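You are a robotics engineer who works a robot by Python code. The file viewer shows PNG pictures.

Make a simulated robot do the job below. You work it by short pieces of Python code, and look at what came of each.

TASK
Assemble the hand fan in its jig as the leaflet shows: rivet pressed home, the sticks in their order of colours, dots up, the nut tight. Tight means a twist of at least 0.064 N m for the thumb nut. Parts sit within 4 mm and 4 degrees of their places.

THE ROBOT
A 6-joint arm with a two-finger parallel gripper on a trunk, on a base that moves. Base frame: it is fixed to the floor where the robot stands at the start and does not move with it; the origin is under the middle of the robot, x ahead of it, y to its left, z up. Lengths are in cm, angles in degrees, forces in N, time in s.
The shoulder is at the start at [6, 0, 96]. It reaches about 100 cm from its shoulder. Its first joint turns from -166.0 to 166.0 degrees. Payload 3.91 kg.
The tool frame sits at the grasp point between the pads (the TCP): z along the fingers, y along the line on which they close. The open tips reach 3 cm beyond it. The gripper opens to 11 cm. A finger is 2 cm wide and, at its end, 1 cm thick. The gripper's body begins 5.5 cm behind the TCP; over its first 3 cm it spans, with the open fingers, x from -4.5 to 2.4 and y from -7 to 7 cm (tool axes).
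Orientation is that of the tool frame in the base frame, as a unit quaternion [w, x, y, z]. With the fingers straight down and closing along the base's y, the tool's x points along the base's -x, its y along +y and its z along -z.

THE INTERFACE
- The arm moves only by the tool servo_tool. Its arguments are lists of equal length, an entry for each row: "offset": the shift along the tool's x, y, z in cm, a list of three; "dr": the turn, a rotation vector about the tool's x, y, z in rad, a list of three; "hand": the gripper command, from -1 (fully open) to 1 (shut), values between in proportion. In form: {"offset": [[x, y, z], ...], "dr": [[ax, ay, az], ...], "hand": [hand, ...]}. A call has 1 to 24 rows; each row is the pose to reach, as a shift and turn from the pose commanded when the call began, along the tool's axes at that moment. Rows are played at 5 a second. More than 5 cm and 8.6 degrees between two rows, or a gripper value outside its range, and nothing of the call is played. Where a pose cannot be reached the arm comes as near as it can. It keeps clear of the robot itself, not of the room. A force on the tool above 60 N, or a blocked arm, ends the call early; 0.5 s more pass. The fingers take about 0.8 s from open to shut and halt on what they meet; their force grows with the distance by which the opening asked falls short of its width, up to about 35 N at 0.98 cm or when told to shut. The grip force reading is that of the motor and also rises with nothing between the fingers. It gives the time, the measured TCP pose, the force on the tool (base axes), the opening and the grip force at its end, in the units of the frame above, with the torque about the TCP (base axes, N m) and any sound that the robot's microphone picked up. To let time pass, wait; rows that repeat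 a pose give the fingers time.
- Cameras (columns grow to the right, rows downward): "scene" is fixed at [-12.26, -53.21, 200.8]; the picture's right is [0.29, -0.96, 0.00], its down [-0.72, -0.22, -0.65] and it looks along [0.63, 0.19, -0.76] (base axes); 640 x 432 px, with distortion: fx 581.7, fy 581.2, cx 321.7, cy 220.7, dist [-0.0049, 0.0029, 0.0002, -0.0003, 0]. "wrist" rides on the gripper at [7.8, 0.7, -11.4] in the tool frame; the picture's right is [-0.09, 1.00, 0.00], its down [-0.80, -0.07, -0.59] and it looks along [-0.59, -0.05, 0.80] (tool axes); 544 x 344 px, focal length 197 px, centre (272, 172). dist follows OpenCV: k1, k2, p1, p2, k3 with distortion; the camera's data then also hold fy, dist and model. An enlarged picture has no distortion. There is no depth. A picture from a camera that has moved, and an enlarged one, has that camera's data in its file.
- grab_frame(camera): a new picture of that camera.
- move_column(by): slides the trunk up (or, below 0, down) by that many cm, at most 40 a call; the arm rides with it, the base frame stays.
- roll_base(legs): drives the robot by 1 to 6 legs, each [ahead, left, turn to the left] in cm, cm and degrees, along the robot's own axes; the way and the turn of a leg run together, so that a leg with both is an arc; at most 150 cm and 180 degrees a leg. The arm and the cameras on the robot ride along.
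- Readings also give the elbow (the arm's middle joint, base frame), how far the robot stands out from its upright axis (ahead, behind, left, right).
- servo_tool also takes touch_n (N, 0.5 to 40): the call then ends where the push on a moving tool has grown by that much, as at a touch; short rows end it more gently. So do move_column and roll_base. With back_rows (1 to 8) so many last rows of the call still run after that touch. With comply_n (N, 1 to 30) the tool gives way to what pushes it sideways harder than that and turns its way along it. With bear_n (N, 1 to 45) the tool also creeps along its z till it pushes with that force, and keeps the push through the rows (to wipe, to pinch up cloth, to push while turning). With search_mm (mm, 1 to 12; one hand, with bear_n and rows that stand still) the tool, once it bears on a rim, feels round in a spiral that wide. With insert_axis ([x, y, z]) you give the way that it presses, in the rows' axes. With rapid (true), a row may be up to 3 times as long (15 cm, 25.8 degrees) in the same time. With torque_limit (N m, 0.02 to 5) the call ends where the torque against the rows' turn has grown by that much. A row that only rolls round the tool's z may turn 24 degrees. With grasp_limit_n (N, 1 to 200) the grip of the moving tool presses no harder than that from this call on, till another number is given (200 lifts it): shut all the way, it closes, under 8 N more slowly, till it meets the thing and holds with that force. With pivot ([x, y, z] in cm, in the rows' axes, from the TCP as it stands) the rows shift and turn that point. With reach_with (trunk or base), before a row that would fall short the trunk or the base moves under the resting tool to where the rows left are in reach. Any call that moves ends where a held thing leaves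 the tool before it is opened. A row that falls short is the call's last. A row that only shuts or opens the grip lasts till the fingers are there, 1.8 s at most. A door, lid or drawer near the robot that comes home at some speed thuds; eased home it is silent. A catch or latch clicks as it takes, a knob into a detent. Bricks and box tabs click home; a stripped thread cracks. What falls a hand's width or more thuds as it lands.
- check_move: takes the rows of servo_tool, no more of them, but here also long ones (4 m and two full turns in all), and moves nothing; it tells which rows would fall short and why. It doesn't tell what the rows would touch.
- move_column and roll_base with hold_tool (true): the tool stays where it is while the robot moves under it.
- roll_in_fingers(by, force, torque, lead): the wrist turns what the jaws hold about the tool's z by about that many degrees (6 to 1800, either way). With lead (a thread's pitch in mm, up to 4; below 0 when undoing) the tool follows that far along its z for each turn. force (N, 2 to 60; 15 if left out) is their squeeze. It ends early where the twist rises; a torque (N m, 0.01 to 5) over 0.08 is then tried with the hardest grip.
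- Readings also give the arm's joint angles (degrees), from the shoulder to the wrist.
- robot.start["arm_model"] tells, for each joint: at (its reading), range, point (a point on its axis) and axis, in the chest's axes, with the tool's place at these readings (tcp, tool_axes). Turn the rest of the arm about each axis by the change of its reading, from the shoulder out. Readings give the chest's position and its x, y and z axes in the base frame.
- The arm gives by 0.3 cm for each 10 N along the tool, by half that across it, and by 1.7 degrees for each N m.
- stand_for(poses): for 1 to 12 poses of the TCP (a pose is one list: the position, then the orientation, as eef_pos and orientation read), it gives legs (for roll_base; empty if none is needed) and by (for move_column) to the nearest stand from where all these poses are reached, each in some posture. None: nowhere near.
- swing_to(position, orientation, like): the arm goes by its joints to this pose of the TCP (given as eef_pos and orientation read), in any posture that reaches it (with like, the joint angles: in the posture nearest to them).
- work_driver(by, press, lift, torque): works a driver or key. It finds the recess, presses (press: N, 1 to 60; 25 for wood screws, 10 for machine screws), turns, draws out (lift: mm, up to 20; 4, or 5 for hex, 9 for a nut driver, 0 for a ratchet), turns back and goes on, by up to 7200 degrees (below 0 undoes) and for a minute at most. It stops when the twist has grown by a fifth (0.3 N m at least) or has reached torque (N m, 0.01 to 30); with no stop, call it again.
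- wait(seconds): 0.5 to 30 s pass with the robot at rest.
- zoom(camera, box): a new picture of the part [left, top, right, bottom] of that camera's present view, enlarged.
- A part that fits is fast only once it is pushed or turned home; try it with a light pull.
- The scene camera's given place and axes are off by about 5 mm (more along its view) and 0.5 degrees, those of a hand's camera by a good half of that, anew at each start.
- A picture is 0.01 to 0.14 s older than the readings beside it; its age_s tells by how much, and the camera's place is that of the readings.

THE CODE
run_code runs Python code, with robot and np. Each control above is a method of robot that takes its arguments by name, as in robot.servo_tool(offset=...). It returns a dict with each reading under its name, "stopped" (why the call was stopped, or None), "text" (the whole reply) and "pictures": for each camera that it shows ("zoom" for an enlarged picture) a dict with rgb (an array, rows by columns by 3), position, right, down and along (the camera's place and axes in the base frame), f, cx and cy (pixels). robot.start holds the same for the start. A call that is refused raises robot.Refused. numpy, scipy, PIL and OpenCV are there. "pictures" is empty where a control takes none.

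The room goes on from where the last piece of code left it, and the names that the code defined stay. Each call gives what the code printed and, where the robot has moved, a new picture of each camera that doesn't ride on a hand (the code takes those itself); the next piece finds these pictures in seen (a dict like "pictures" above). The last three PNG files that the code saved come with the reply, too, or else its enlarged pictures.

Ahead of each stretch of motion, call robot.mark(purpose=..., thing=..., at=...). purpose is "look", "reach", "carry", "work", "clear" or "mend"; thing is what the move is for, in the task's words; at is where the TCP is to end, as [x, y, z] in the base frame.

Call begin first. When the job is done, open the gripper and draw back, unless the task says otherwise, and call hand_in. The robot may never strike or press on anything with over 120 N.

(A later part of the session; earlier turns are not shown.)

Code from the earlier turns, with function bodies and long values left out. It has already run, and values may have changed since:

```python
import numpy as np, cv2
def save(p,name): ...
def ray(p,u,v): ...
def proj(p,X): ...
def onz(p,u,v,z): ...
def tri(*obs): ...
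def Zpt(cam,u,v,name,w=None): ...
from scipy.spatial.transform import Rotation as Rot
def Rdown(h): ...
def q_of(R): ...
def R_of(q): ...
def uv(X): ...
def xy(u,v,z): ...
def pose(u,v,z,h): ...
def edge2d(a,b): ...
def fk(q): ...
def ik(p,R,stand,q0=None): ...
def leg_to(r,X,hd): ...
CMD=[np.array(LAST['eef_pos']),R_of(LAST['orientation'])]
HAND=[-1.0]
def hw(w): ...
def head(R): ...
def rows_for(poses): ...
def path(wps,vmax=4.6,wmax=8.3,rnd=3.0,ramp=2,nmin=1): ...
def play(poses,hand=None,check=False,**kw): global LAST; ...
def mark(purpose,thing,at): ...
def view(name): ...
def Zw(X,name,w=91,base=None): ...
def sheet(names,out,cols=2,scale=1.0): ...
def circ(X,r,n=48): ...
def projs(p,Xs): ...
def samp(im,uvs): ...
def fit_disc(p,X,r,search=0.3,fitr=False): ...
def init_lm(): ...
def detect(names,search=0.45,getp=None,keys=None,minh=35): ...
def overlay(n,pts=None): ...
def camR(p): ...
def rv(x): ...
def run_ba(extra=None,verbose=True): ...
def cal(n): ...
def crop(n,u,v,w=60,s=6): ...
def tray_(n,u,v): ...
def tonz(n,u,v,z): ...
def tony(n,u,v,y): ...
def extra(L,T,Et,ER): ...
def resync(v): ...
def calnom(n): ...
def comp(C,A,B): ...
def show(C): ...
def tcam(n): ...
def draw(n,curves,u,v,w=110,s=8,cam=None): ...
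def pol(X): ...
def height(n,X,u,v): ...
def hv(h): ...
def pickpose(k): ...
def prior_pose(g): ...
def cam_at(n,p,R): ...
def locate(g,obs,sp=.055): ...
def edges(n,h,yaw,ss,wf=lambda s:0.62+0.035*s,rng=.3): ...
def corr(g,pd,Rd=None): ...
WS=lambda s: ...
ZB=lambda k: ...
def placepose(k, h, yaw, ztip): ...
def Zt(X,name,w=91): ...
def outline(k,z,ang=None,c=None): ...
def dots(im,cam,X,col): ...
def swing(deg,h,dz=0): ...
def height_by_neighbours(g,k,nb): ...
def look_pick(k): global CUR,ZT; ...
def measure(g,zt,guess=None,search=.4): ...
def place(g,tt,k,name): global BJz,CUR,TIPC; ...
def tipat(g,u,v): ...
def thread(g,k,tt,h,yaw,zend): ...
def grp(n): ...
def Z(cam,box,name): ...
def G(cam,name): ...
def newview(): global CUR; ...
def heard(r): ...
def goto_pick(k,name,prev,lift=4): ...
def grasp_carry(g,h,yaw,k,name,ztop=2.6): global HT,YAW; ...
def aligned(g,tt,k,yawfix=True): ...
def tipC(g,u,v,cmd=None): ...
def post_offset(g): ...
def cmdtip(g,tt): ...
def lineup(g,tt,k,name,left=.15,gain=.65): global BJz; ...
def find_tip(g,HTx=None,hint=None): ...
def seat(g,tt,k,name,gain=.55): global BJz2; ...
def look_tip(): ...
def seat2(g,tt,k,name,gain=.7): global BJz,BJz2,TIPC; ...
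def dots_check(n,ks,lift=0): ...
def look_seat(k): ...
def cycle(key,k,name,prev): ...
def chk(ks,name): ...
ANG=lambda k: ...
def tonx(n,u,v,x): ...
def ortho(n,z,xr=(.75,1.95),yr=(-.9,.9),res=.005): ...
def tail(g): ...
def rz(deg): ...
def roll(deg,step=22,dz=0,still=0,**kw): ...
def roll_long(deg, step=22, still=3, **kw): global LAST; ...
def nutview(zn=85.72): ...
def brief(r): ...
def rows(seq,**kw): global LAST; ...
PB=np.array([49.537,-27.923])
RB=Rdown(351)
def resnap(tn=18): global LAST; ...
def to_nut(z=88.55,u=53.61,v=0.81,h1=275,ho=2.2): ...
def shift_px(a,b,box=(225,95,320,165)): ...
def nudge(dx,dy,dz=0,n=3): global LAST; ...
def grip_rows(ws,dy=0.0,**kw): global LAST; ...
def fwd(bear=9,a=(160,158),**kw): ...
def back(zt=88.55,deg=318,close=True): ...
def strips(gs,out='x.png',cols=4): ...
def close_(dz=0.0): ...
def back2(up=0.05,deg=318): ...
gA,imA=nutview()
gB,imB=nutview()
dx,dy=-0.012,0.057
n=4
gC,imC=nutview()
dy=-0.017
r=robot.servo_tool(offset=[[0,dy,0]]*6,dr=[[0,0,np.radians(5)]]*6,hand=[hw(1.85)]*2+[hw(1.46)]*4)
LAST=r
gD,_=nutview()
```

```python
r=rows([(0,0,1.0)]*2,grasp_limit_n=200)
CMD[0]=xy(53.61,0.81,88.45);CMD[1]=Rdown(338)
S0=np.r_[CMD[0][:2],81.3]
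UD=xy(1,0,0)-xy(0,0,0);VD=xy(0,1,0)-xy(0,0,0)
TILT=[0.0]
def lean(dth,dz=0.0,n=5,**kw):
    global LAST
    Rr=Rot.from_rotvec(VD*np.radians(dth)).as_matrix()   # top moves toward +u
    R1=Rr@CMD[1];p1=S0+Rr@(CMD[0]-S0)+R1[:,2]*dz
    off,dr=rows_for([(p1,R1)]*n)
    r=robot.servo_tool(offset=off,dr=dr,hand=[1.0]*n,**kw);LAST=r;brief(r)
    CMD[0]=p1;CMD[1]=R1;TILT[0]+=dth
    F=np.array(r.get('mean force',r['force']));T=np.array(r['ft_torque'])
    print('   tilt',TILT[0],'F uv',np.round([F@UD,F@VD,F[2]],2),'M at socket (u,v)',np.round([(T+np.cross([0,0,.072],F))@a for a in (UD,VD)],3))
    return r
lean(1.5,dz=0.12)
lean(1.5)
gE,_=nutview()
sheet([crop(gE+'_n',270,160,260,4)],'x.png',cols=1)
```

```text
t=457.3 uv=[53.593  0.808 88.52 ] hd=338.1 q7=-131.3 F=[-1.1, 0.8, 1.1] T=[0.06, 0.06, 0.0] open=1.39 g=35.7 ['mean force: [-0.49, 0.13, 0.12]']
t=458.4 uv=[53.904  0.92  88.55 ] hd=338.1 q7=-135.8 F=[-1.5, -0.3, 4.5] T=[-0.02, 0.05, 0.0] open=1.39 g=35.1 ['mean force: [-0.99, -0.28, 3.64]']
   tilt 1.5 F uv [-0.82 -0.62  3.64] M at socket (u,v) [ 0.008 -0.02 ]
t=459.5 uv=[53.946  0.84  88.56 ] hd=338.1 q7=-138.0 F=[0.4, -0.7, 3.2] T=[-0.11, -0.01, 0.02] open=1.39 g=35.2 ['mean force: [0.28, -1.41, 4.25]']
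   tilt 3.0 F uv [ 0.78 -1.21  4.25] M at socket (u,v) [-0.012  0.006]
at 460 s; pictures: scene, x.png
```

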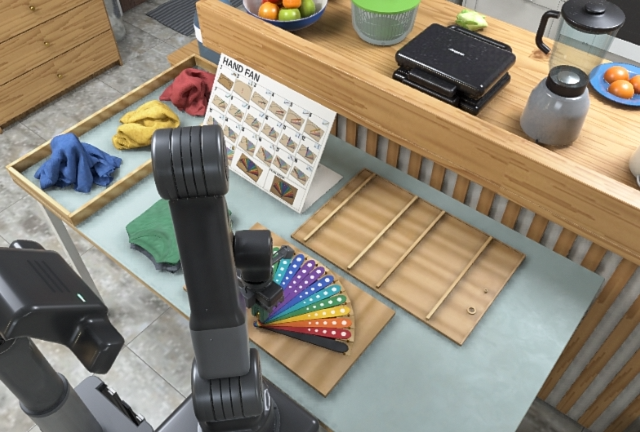

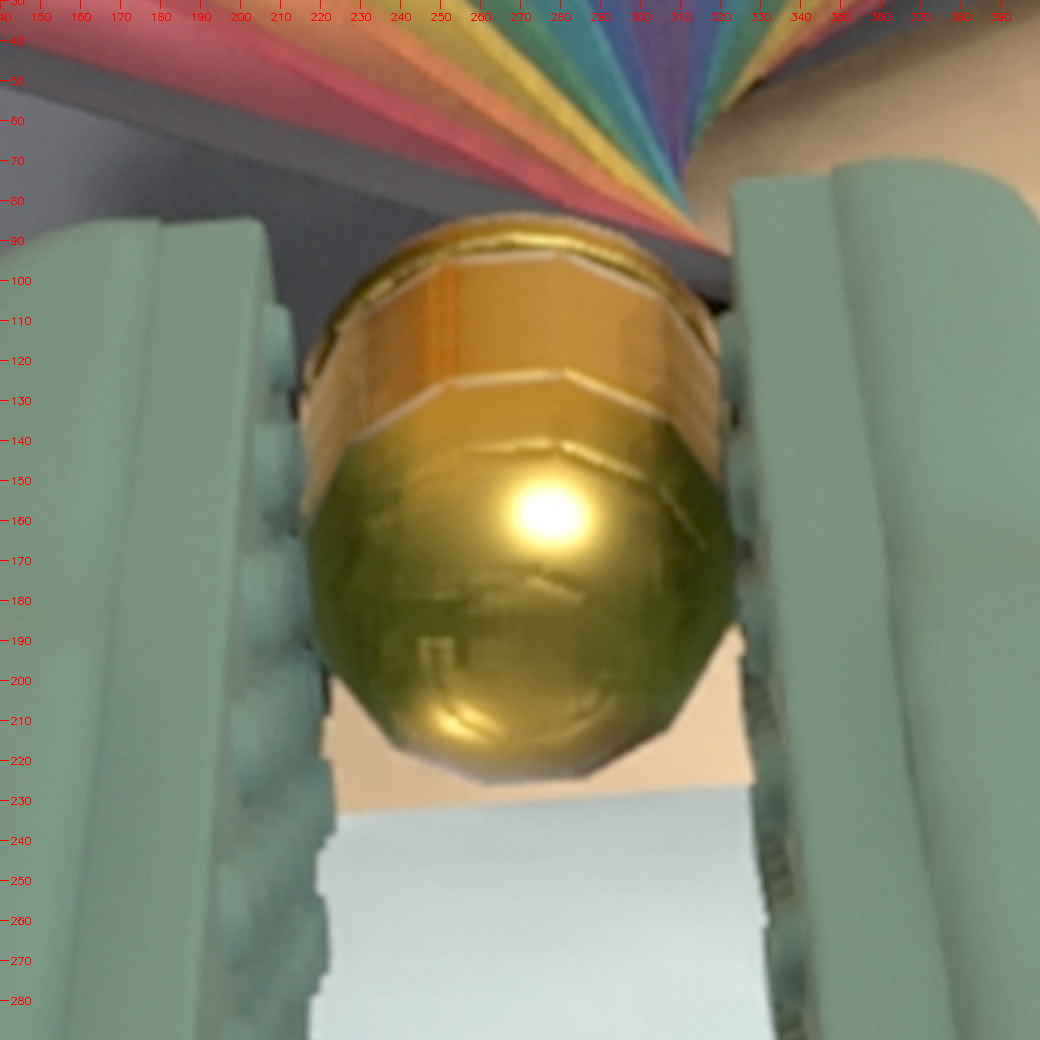

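```python
def turn(deg,step=6,pre=0,still=0,**kw):
    global LAST
    n=int(np.ceil(abs(deg)/step));an=[0]*pre+[deg*(i+1)/n for i in range(n)]+[deg]*still
    r=robot.servo_tool(offset=[[0,0,0]]*len(an),dr=[[0,0,float(np.radians(a))] for a in an],hand=[HAND[0]]*len(an),**kw);LAST=r;brief(r)
    return r
r=rows([(0,0,1.0)]*7,bear_n=17)
gF,_=nutview()
r=turn(48,step=6,bear_n=17,torque_limit=0.05)
gG,_=nutview()
sheet([crop(g+'_n',270,140,200,4) for g in (gF,gG)],'x.png')
```

```text
t=461.2 uv=[53.914  0.784 88.44 ] hd=338.1 q7=-138.4 F=[0.0, -0.6, 16.4] T=[-0.02, 0.04, 0.02] open=1.4 g=34.7 ['mean force: [0.06, -0.53, 14.8]']
t=462.1 uv=[54.003  0.83  88.26 ] hd=334.4 q7=-134.5 F=[1.4, -0.6, 1.0] T=[-0.06, -0.05, -0.02] open=1.38 g=34.5 ['stopped in row 3: the torque grew by the amount asked; the commanded pose is now the measured one']
at 462 s; pictures: scene, x.png
```

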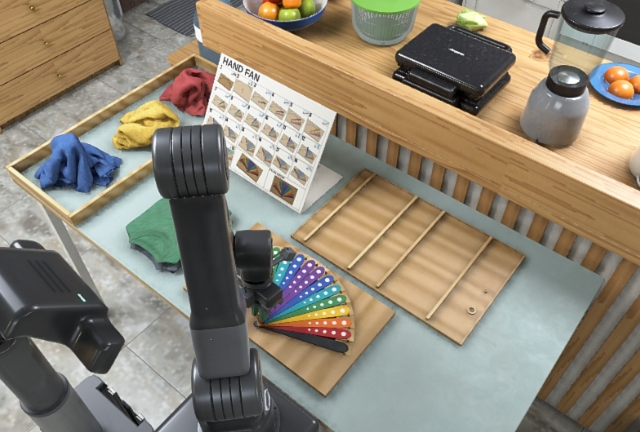

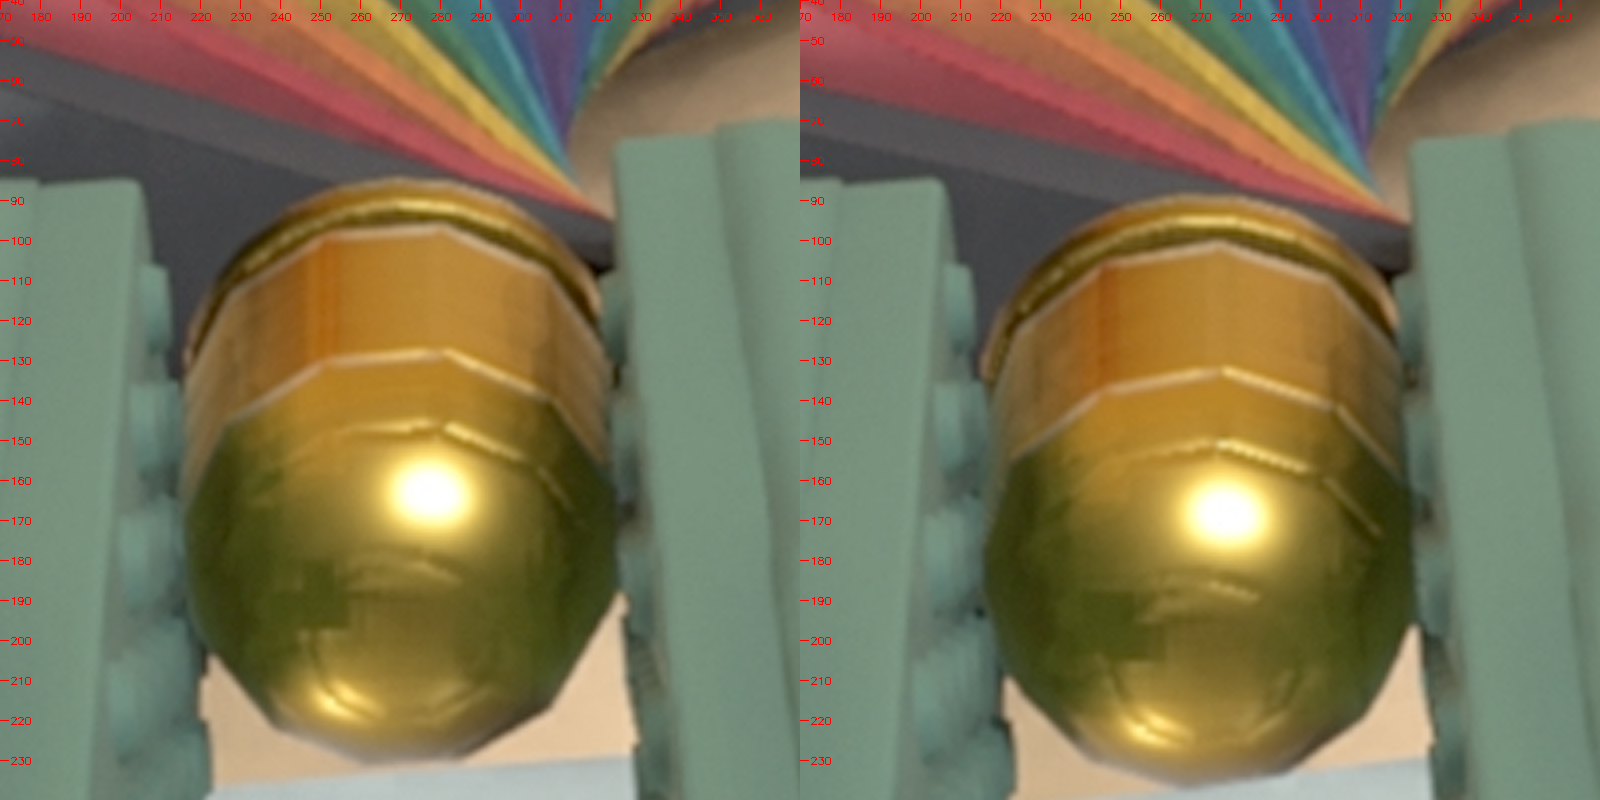

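```python
CMD[0]=np.array(LAST['eef_pos']);CMD[1]=R_of(LAST['orientation'])
print(uv(CMD[0]),np.degrees(np.arcsin([-CMD[1][:,2]@UD,-CMD[1][:,2]@VD])))
pU=xy(53.62,0.81,CMD[0][2]+0.02);RU=Rdown(334.4)
mid=((CMD[0]+pU)/2,Rot.from_matrix([CMD[1],RU]).mean().as_matrix())
HO=hw(2.2)
pH=xy(53.62,0.81,88.55)
poses=[mid,(pU,RU),(pU,RU),(pU,RU),(pU,RU),(pH,Rdown(342)),(pH,Rdown(350)),(pH,Rdown(358)),(pH,Rdown(4)),(pH,Rdown(4))]
r=play(poses,hand=[1,1,1]+[HO]*7)
gH,imH=nutview()
sheet([crop(gH+'_n',270,150,200,4)],'x.png',cols=1)
```

```text
[54.003  0.83  88.26 ] [3.433 0.295]
t=464.9 n=10 uv=[53.6   0.79 88.59] hd=3.8 err=[-0.026 -0.012  0.04 ] rot=[ 0.225  0.123 -0.216] F=[0.4, -0.1, 0.6] T=[-0.03, 0.01, 0.02] open=2.2 g=0.1 cz=102.97 []
at 465 s; pictures: scene, x.png
```

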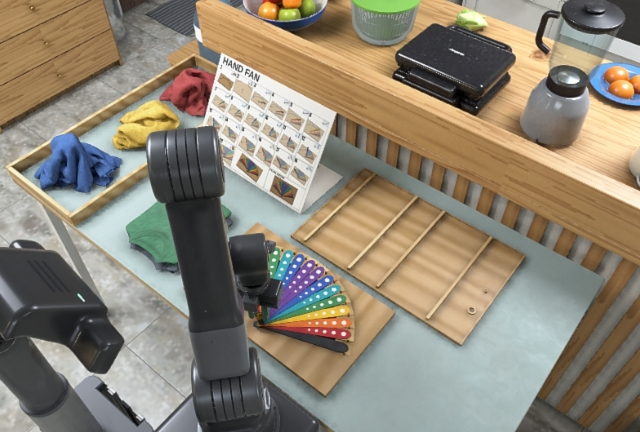

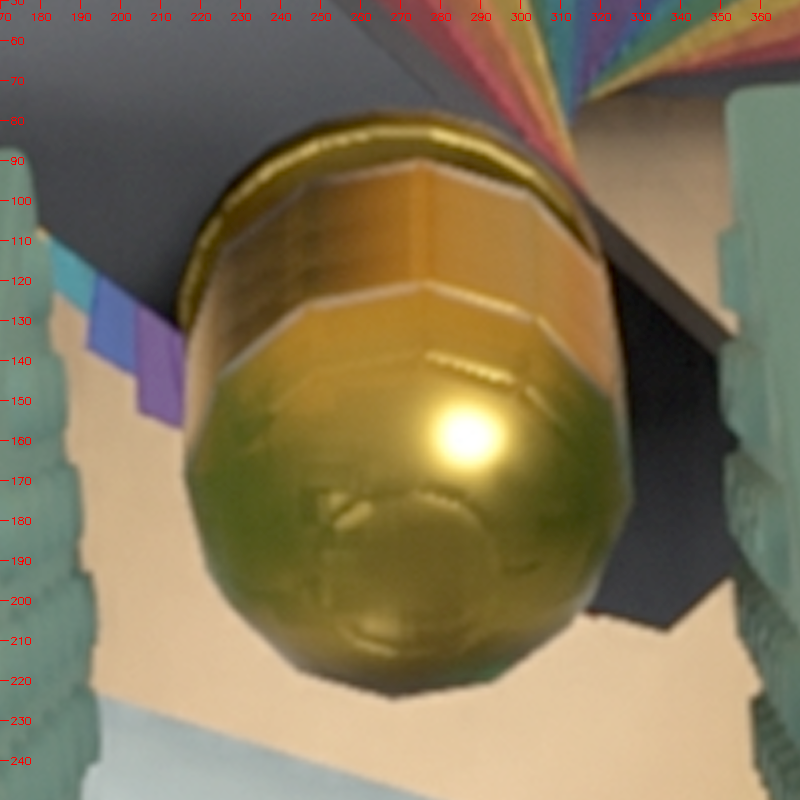

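```python
S0=np.r_[CMD[0][:2],81.3]
r=rows([(0,0,1.0)])
Rr=Rot.from_rotvec(-UD*np.radians(2.5)).as_matrix()   # top moves toward +v
R1=Rr@CMD[1];p1=S0+Rr@(CMD[0]-S0)+R1[:,2]*0.3
mid=((CMD[0]+p1)/2,Rot.from_matrix([CMD[1],R1]).mean().as_matrix())
r=play([mid,(p1,R1),(p1,R1),(p1,R1)])
r=rows([(0,0,1.0)]*4,bear_n=13)
gI,_=nutview()
r=turn(60,step=6,bear_n=13,torque_limit=0.075)
gJ,_=nutview()
sheet([crop(g+'_n',270,140,200,4) for g in (gI,gJ)],'x.png')
```

```text
t=465.7 uv=[53.595  0.83  88.56 ] hd=3.7 q7=-157.4 F=[0.5, -0.6, 0.6] T=[-0.01, -0.02, 0.01] open=1.38 g=35.0 ['mean force: [-0.27, -0.03, -0.01]']
t=466.6 n=4 uv=[53.621  1.174 88.5  ] hd=3.8 err=[0.033 0.054 0.297] rot=[ 0.35  -0.06   0.114] F=[0.3, 0.3, 6.9] T=[-0.02, 0.03, -0.03] open=1.38 g=34.8 cz=102.98 ['mean force: [-0.26, 0.16, 6.56]']
t=467.6 uv=[53.582  1.191 88.48 ] hd=3.7 q7=-151.9 F=[0.8, -0.6, 14.1] T=[-0.1, -0.03, 0.0] open=1.38 g=35.1 ['mean force: [0.47, -1.17, 12.0]']
t=470.0 uv=[53.656  1.166 88.49 ] hd=338.9 q7=-127.1 F=[-0.5, 0.5, 2.1] T=[0.0, 0.04, 0.0] open=1.39 g=34.9 ['stopped in row 6: the torque grew by the amount asked; the commanded pose is now the measured one']
at 470 s; pictures: scene, x.png
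```

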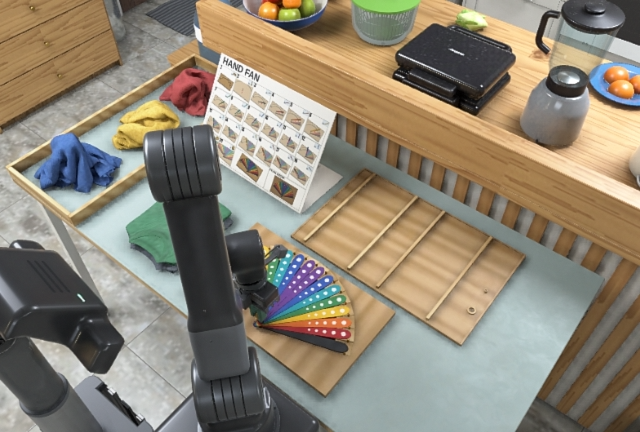

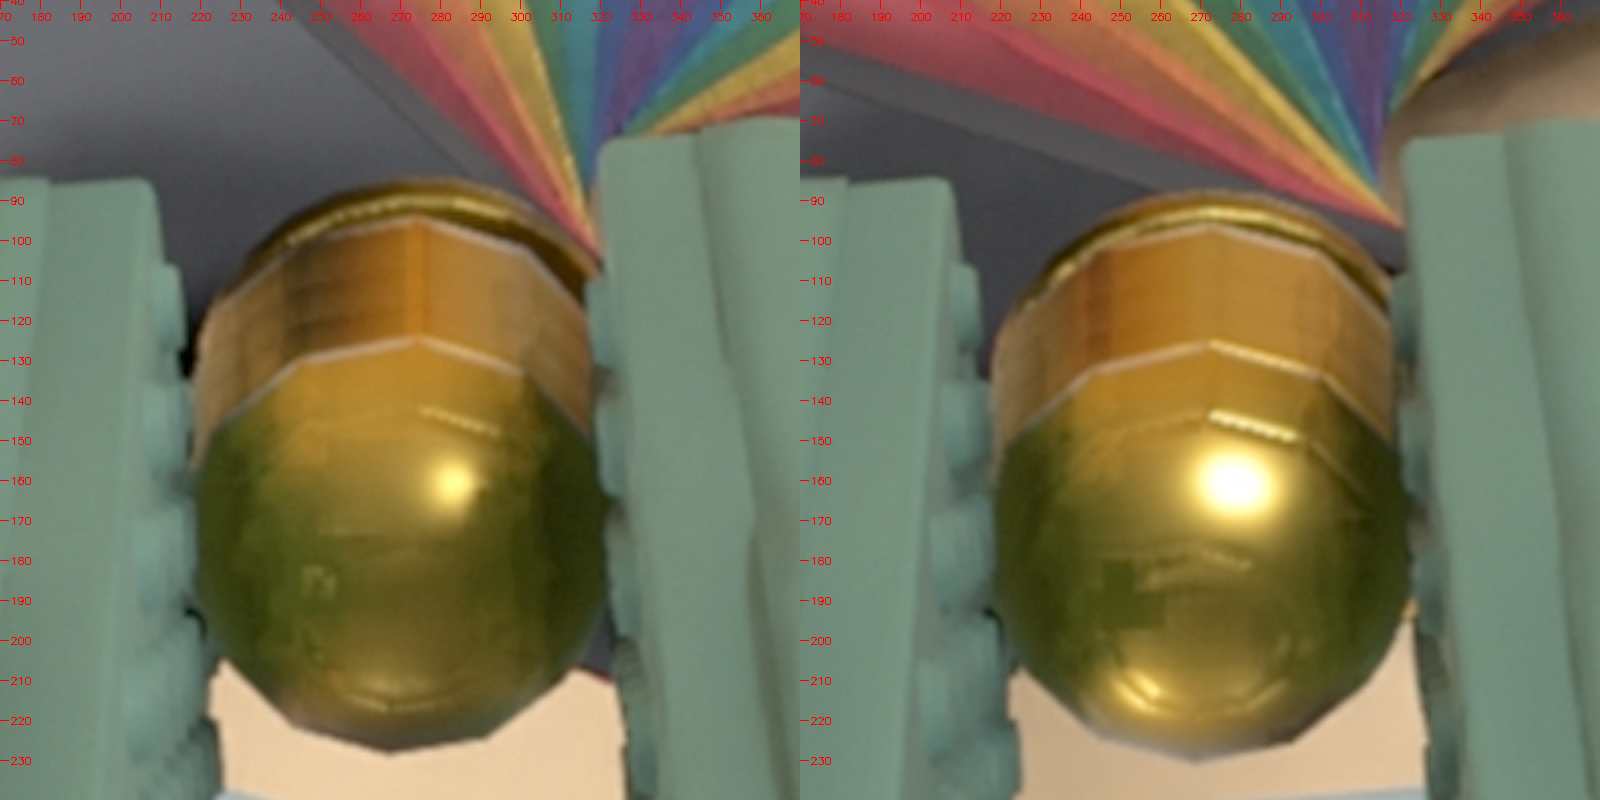

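```python
HO=hw(1.95)
r=rows([(0,0,HO),(0,0,HO),(-0.22,0,HO),(-0.22,0,HO),(-0.22,0,1.0)])
r=rows([(0.2,0,1.0)]*5,bear_n=13.5)
gK,_=nutview()
r=turn(48,step=4,bear_n=13.5,torque_limit=0.09)
gL,_=nutview()
sheet([crop(g+'_n',270,140,200,4) for g in (gK,gL)],'x.png')
```

```text
t=472.1 uv=[53.628  1.155 88.74 ] hd=338.9 q7=-126.7 F=[0.5, 0.5, 1.2] T=[0.02, -0.06, 0.0] open=1.39 g=35.1 ['mean force: [-0.04, -0.32, 0.18]']
t=473.3 uv=[53.616  1.215 88.65 ] hd=338.9 q7=-126.7 F=[-0.8, -0.4, 14.7] T=[-0.06, 0.0, 0.0] open=1.39 g=35.3 ['mean force: [0.17, -0.23, 14.48]']
t=478.2 uv=[53.652  1.175 88.6  ] hd=291.0 q7=-78.8 F=[0.0, -0.5, 13.8] T=[-0.07, 0.04, 0.03] open=1.39 g=35.3 []
at 478 s; pictures: scene, x.png
```

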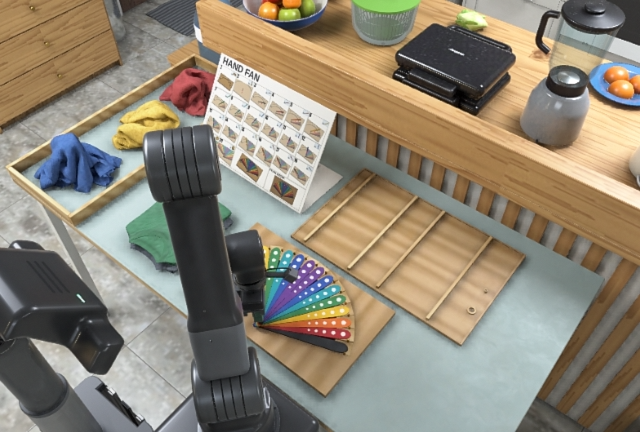

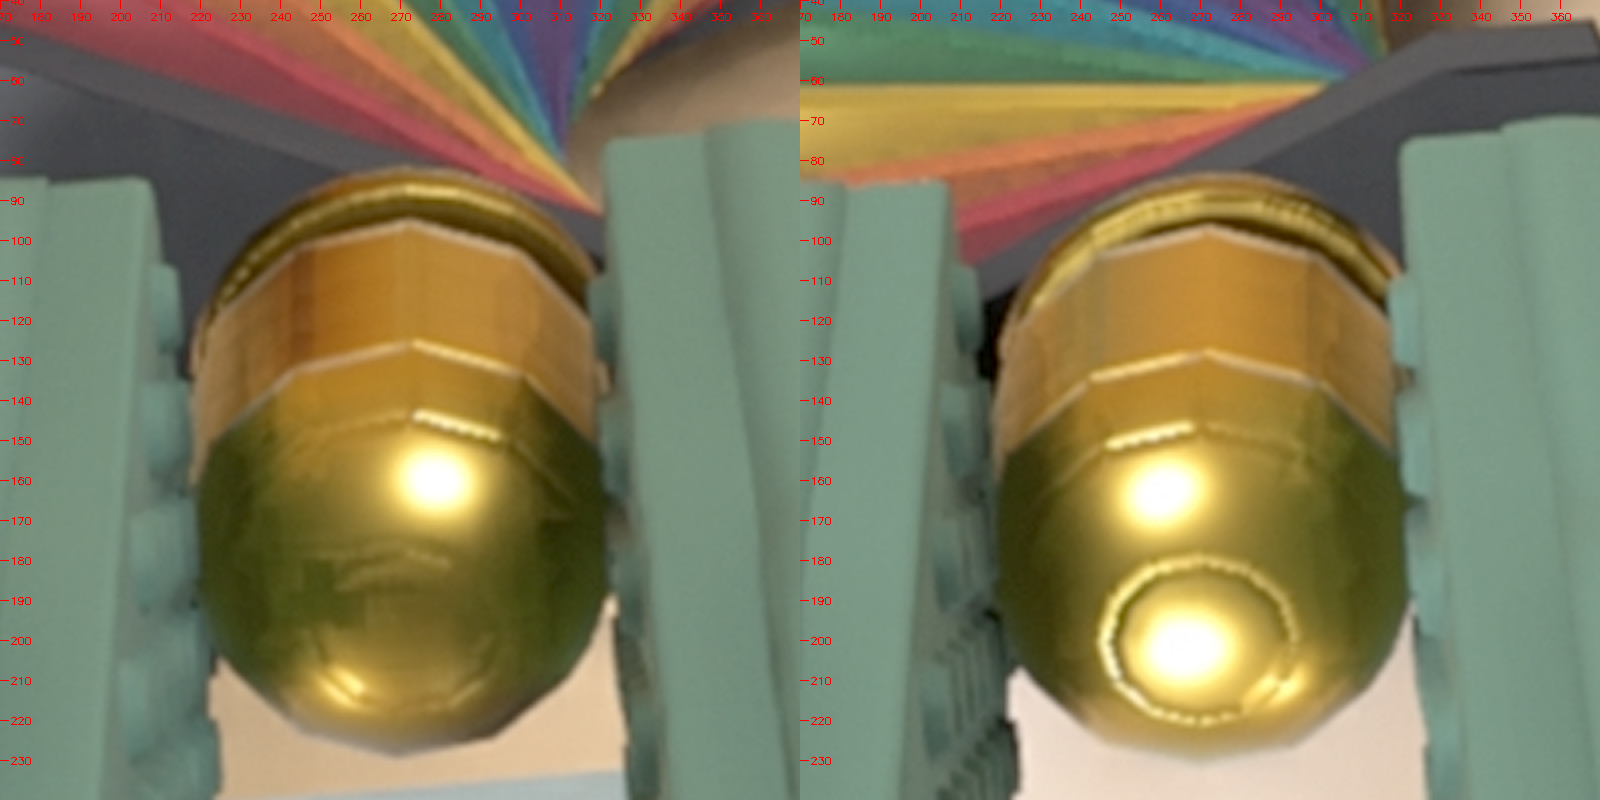

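```python
HO=hw(2.3)
F=LAST['force'][2];d1=0.026*F;d=0.03*F+0.93
r=rows([(-d1,0,1),(-d1,0,HO),(-d1-0.1,0,HO),(-d1-0.5,0,HO),(-d,-8,HO),(-d,-28,HO),(-d,-48,HO),(-d,-65,HO),(-d,-65,HO)])
gM,_=nutview()
r=rows([(0,0,1.0)]*2)
gN,_=nutview()
sheet([crop(g+'_n',270,120,200,4) for g in (gM,gN)],'x.png')
```

```text
t=481.0 uv=[53.693  1.073 89.41 ] hd=355.9 q7=-144.5 F=[0.6, 0.3, 0.9] T=[-0.01, -0.05, 0.03] open=2.33 g=0.3 []
t=482.0 uv=[53.66   1.157 89.83 ] hd=355.9 q7=-144.3 F=[0.0, -0.7, 14.6] T=[0.0, 0.01, -0.01] open=0.0 g=24.0 ['mean force: [0.11, 0.18, 8.18]']
at 482 s; pictures: scene, x.png
```

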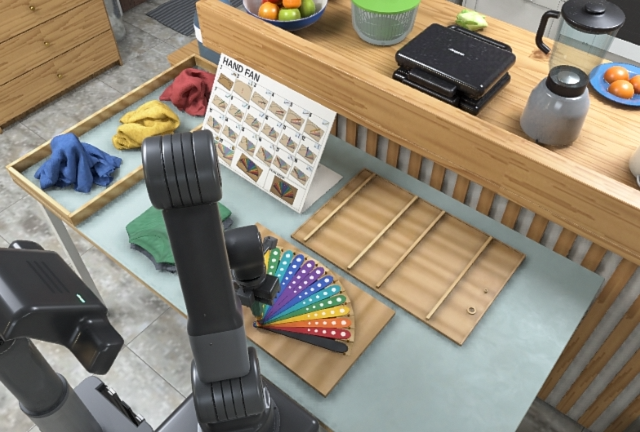

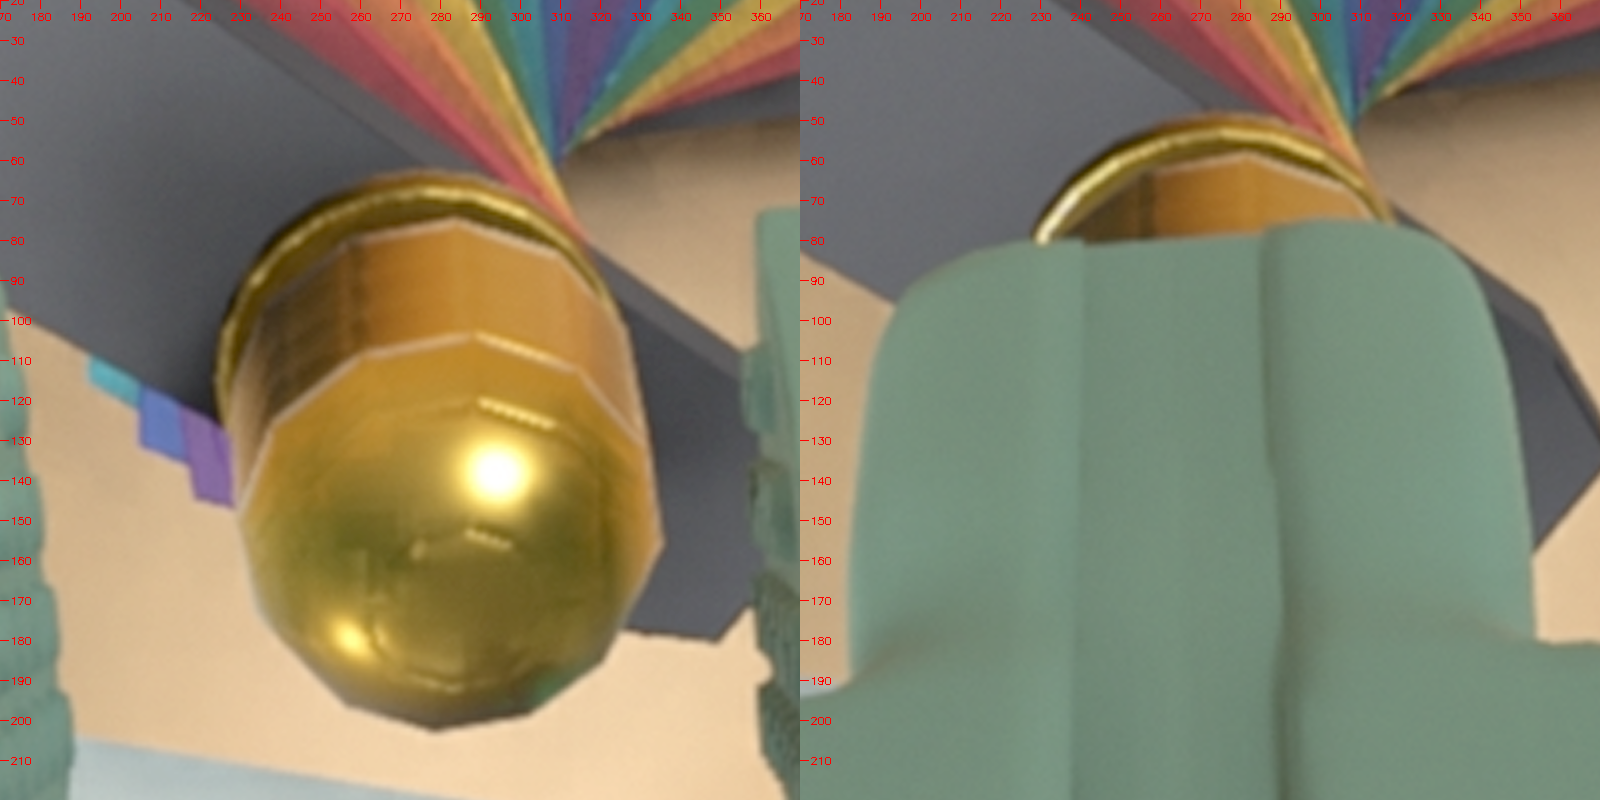

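```python
HO=hw(2.1)
r=rows([(-0.55,0,1),(-0.55,0,HO),(-0.55,0,HO),(-0.55,0,HO),(0.03,0,HO),(0.03,0,HO),(0.03,0,hw(1.18)),(0.03,0,hw(1.18)),(0.03,0,hw(1.18))])
gO,_=nutview()
sheet([crop(g+'_n',270,120,200,4) for g in (gM,gO)],'x.png')
```

```text
t=485.0 uv=[53.688  1.168 89.52 ] hd=355.9 q7=-144.2 F=[-0.2, -0.7, 0.9] T=[0.02, 0.0, -0.01] open=1.34 g=5.0 ['mean force: [0.11, -0.13, 0.38]']
at 485 s; pictures: scene, x.png
```

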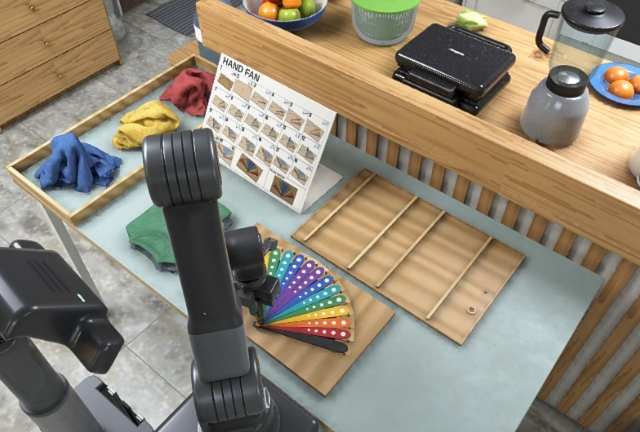

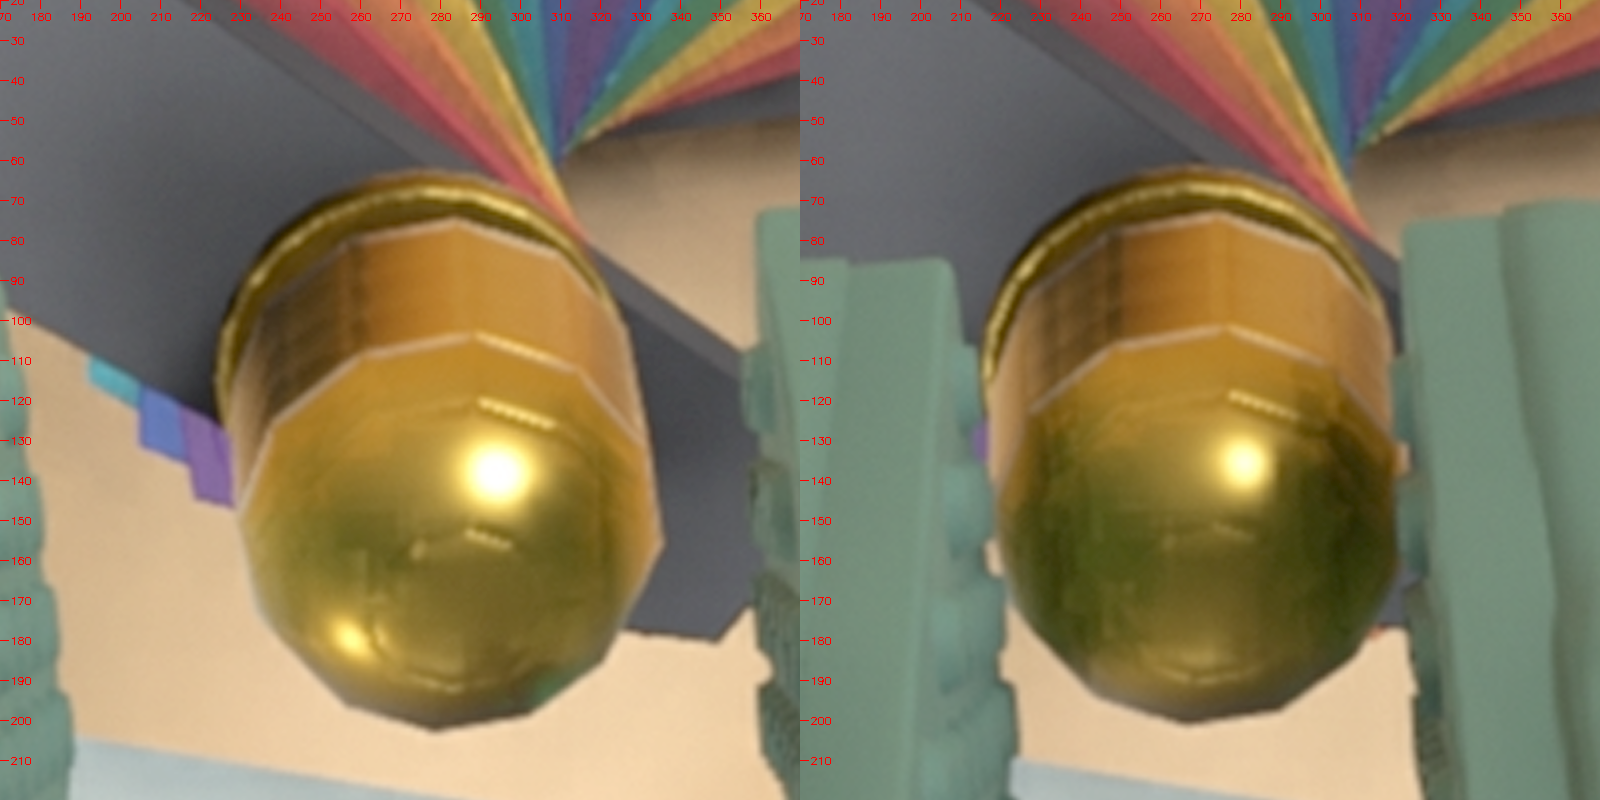

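```python
a,b_=hw(1.18),hw(0.86)
r=rows([(0.17,0,a)]*2+[(0.2,0,b_)]*3+[(0.3,0,b_),(0.45,0,b_),(0.45,0,b_),(0.45,0,b_)])
gP,_=nutview()
ok=r['opening']>1.15 and r['force'][2]>9
if ok:
    c_=hw(0.55)
    r=rows([(0.03,0,c_)]*3+[(0.15,0,c_),(0.22,0,c_),(0.25,0,0.99),(0.25,0,0.99),(0.3,0,0.99),(0.35,0,0.99),(0.35,0,0.99),(0.35,0,0.99)])
gQ,_=nutview()
sheet([crop(g+'_n',270,120,200,4) for g in (gP,gQ)],'x.png')
```

```text
t=487.4 uv=[53.608  1.179 89.46 ] hd=355.8 q7=-143.3 F=[-0.8, -1.1, 13.1] T=[-0.06, 0.06, 0.01] open=1.29 g=14.7 ['mean force: [0.23, -0.73, 14.16]']
t=490.0 uv=[53.627  1.187 89.43 ] hd=355.9 q7=-143.8 F=[-0.2, 0.5, 22.4] T=[-0.09, 0.04, 0.01] open=1.26 g=35.1 ['mean force: [0.34, -0.74, 21.9]']
at 490 s; pictures: scene, x.png
```

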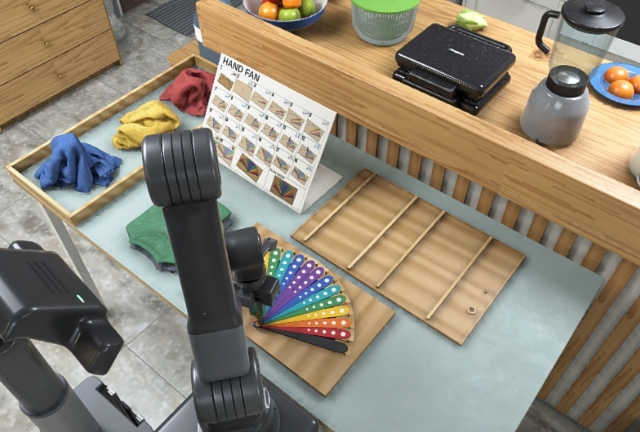

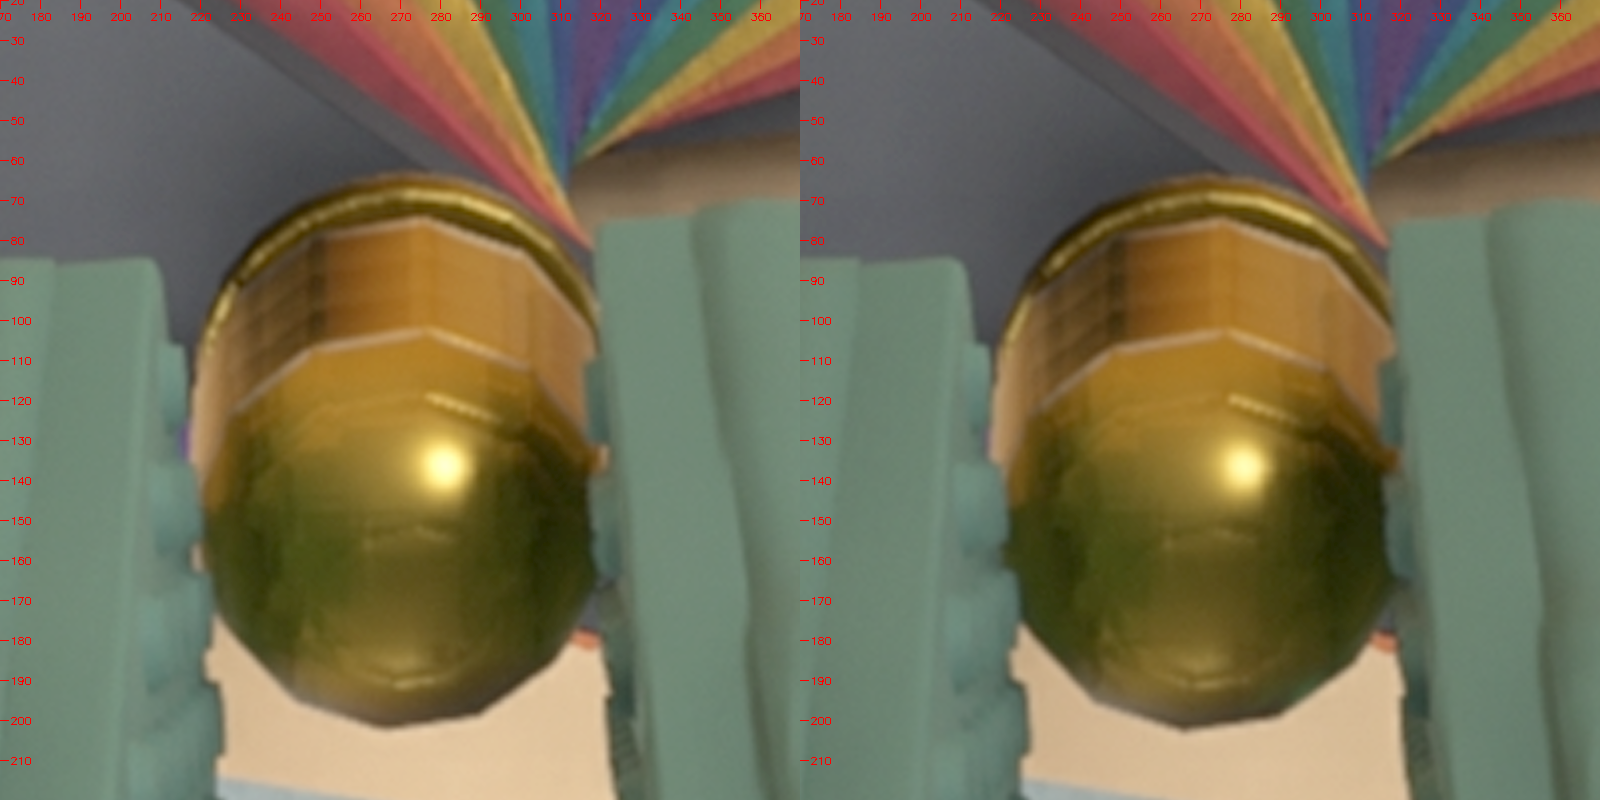

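```python
r=rows([(0.12,0,0.99),(0.2,0,0.99),(0.2,0,0.99)])
r=turn(48,step=4,torque_limit=0.095)
gR,_=nutview()
sheet([crop(g+'_n',270,120,200,4) for g in (gQ,gR)],'x.png')
```

```text
t=490.7 uv=[53.586  1.181 89.43 ] hd=355.9 q7=-143.6 F=[0.9, -1.0, 26.7] T=[-0.09, -0.01, 0.0] open=1.26 g=35.3 []
t=493.8 uv=[53.666  1.278 89.82 ] hd=333.6 q7=-121.4 F=[-0.4, 0.2, 16.7] T=[0.04, 0.02, -0.01] open=0.03 g=7.6 ['stopped in row 7: the torque grew by the amount asked; the commanded pose is now the measured one']
at 494 s; pictures: scene, x.png
```

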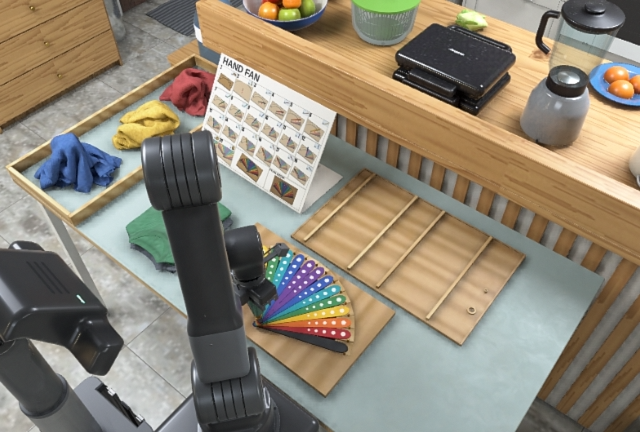

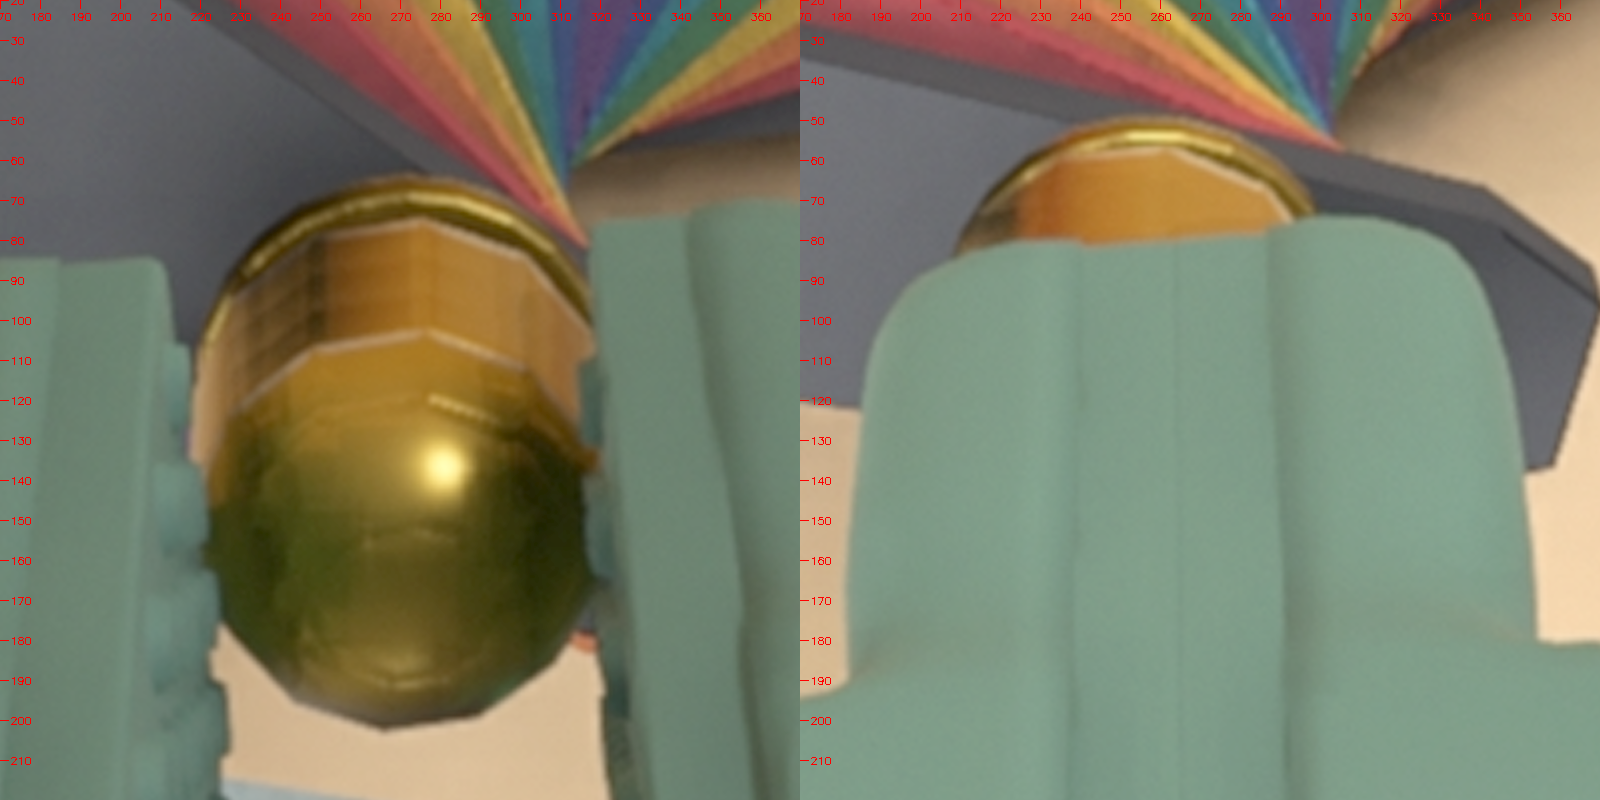

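```python
Rm=R_of(LAST['orientation']);pm=np.array(LAST['eef_pos'])
CMD[0]=pm+Rm[:,2]*0.45;CMD[1]=Rm
mark('clear','thumb nut',pm+[0,0,1.6])
R1=Rdown(336)
Rmid=Rot.from_matrix([Rm,R1]).mean().as_matrix()
poses=[(pm-Rm[:,2]*0.05,Rm),(pm-Rm[:,2]*0.6,Rm),(np.r_[pm[:2],91.2],Rmid)]
r=play(poses,hand=1.0)
b=CMD[0].copy()
mark('work','rivet',np.r_[PB,85.0])
PB2=PB+(-VD[:2])*0.05
poses=path([(np.r_[b[:2]+(PB2-b[:2])*0.15,91.6],R1),(np.r_[PB2,90.0],RB),(np.r_[PB2,85.75],RB)],vmax=2.8,rnd=1.5,ramp=1)
r=play(poses+[poses[-1]])
g=newview()
Z('wrist',[110,140,201,198],'w_side')
Z('wrist',[120,60,420,260],'w_now')
```

```text
t=494.7 n=3 uv=[53.618  1.291 91.12 ] hd=334.8 err=[-0.04  0.03 -0.08] rot=[ 0.169 -0.038  0.006] F=[0.6, -0.5, 0.5] T=[-0.01, 0.01, 0.0] open=0.03 g=8.1 cz=103.07 []
t=496.2 n=7 uv=[56.22  -8.045 85.71 ] hd=350.9 err=[-0.159 -0.12  -0.04 ] rot=[ 0.132  0.219 -0.061] F=[-0.2, 0.1, 1.0] T=[-0.02, 0.02, -0.02] open=0.03 g=8.0 cz=103.07 []
at 496 s; pictures: scene, 880_zoom.png, 881_zoom.png
```

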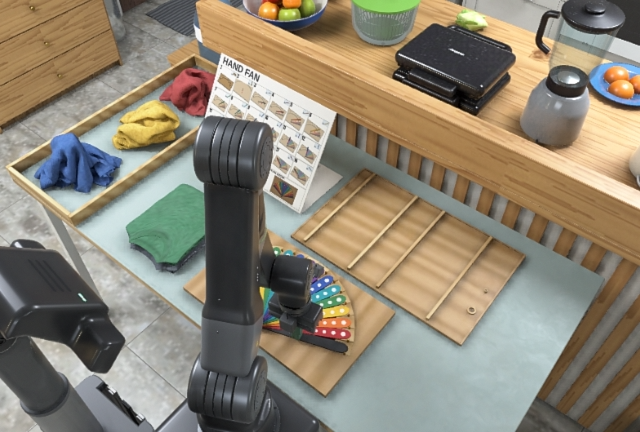

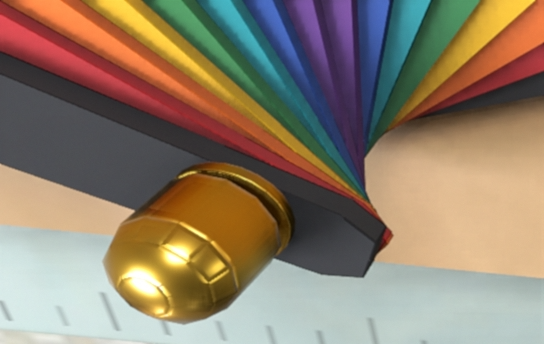

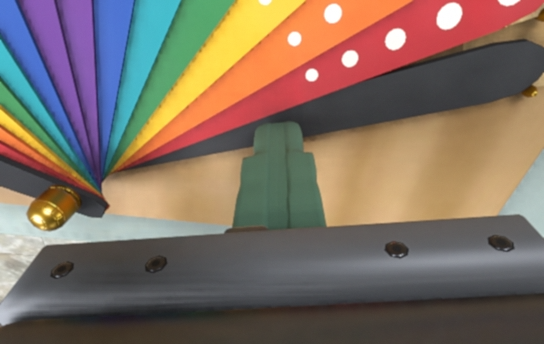

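```python
PB3=PB2+UD[:2]*0.08+VD[:2]*0.08
poses=[(np.r_[PB3,z],RB) for z in np.arange(85.55,83.9,-0.15)]
off,dr=rows_for(poses)
r=robot.servo_tool(offset=off,dr=dr,hand=[1.0]*len(off),touch_n=18);LAST=r;brief(r)
CMD[0]=np.r_[PB3,r['eef_pos'][2]-0.1] if r['stopped'] else poses[-1][0]
g=newview()
Z('wrist',[110,140,201,198],'w_side2')
Z('wrist',[120,60,420,260],'w_now')
```

```text
t=498.6 uv=[56.412 -7.905 85.18 ] hd=350.8 q7=-165.8 F=[-0.8, 0.6, 8.3] T=[-0.05, -0.02, -0.02] open=0.03 g=7.3 ['heard: snap', "stopped in row 9: the force on the tool changed by as much as was asked; the commanded pose now lies on the row's line, as far along as the tool got"]
at 499 s; pictures: scene, 885_zoom.png, 886_zoom.png
```

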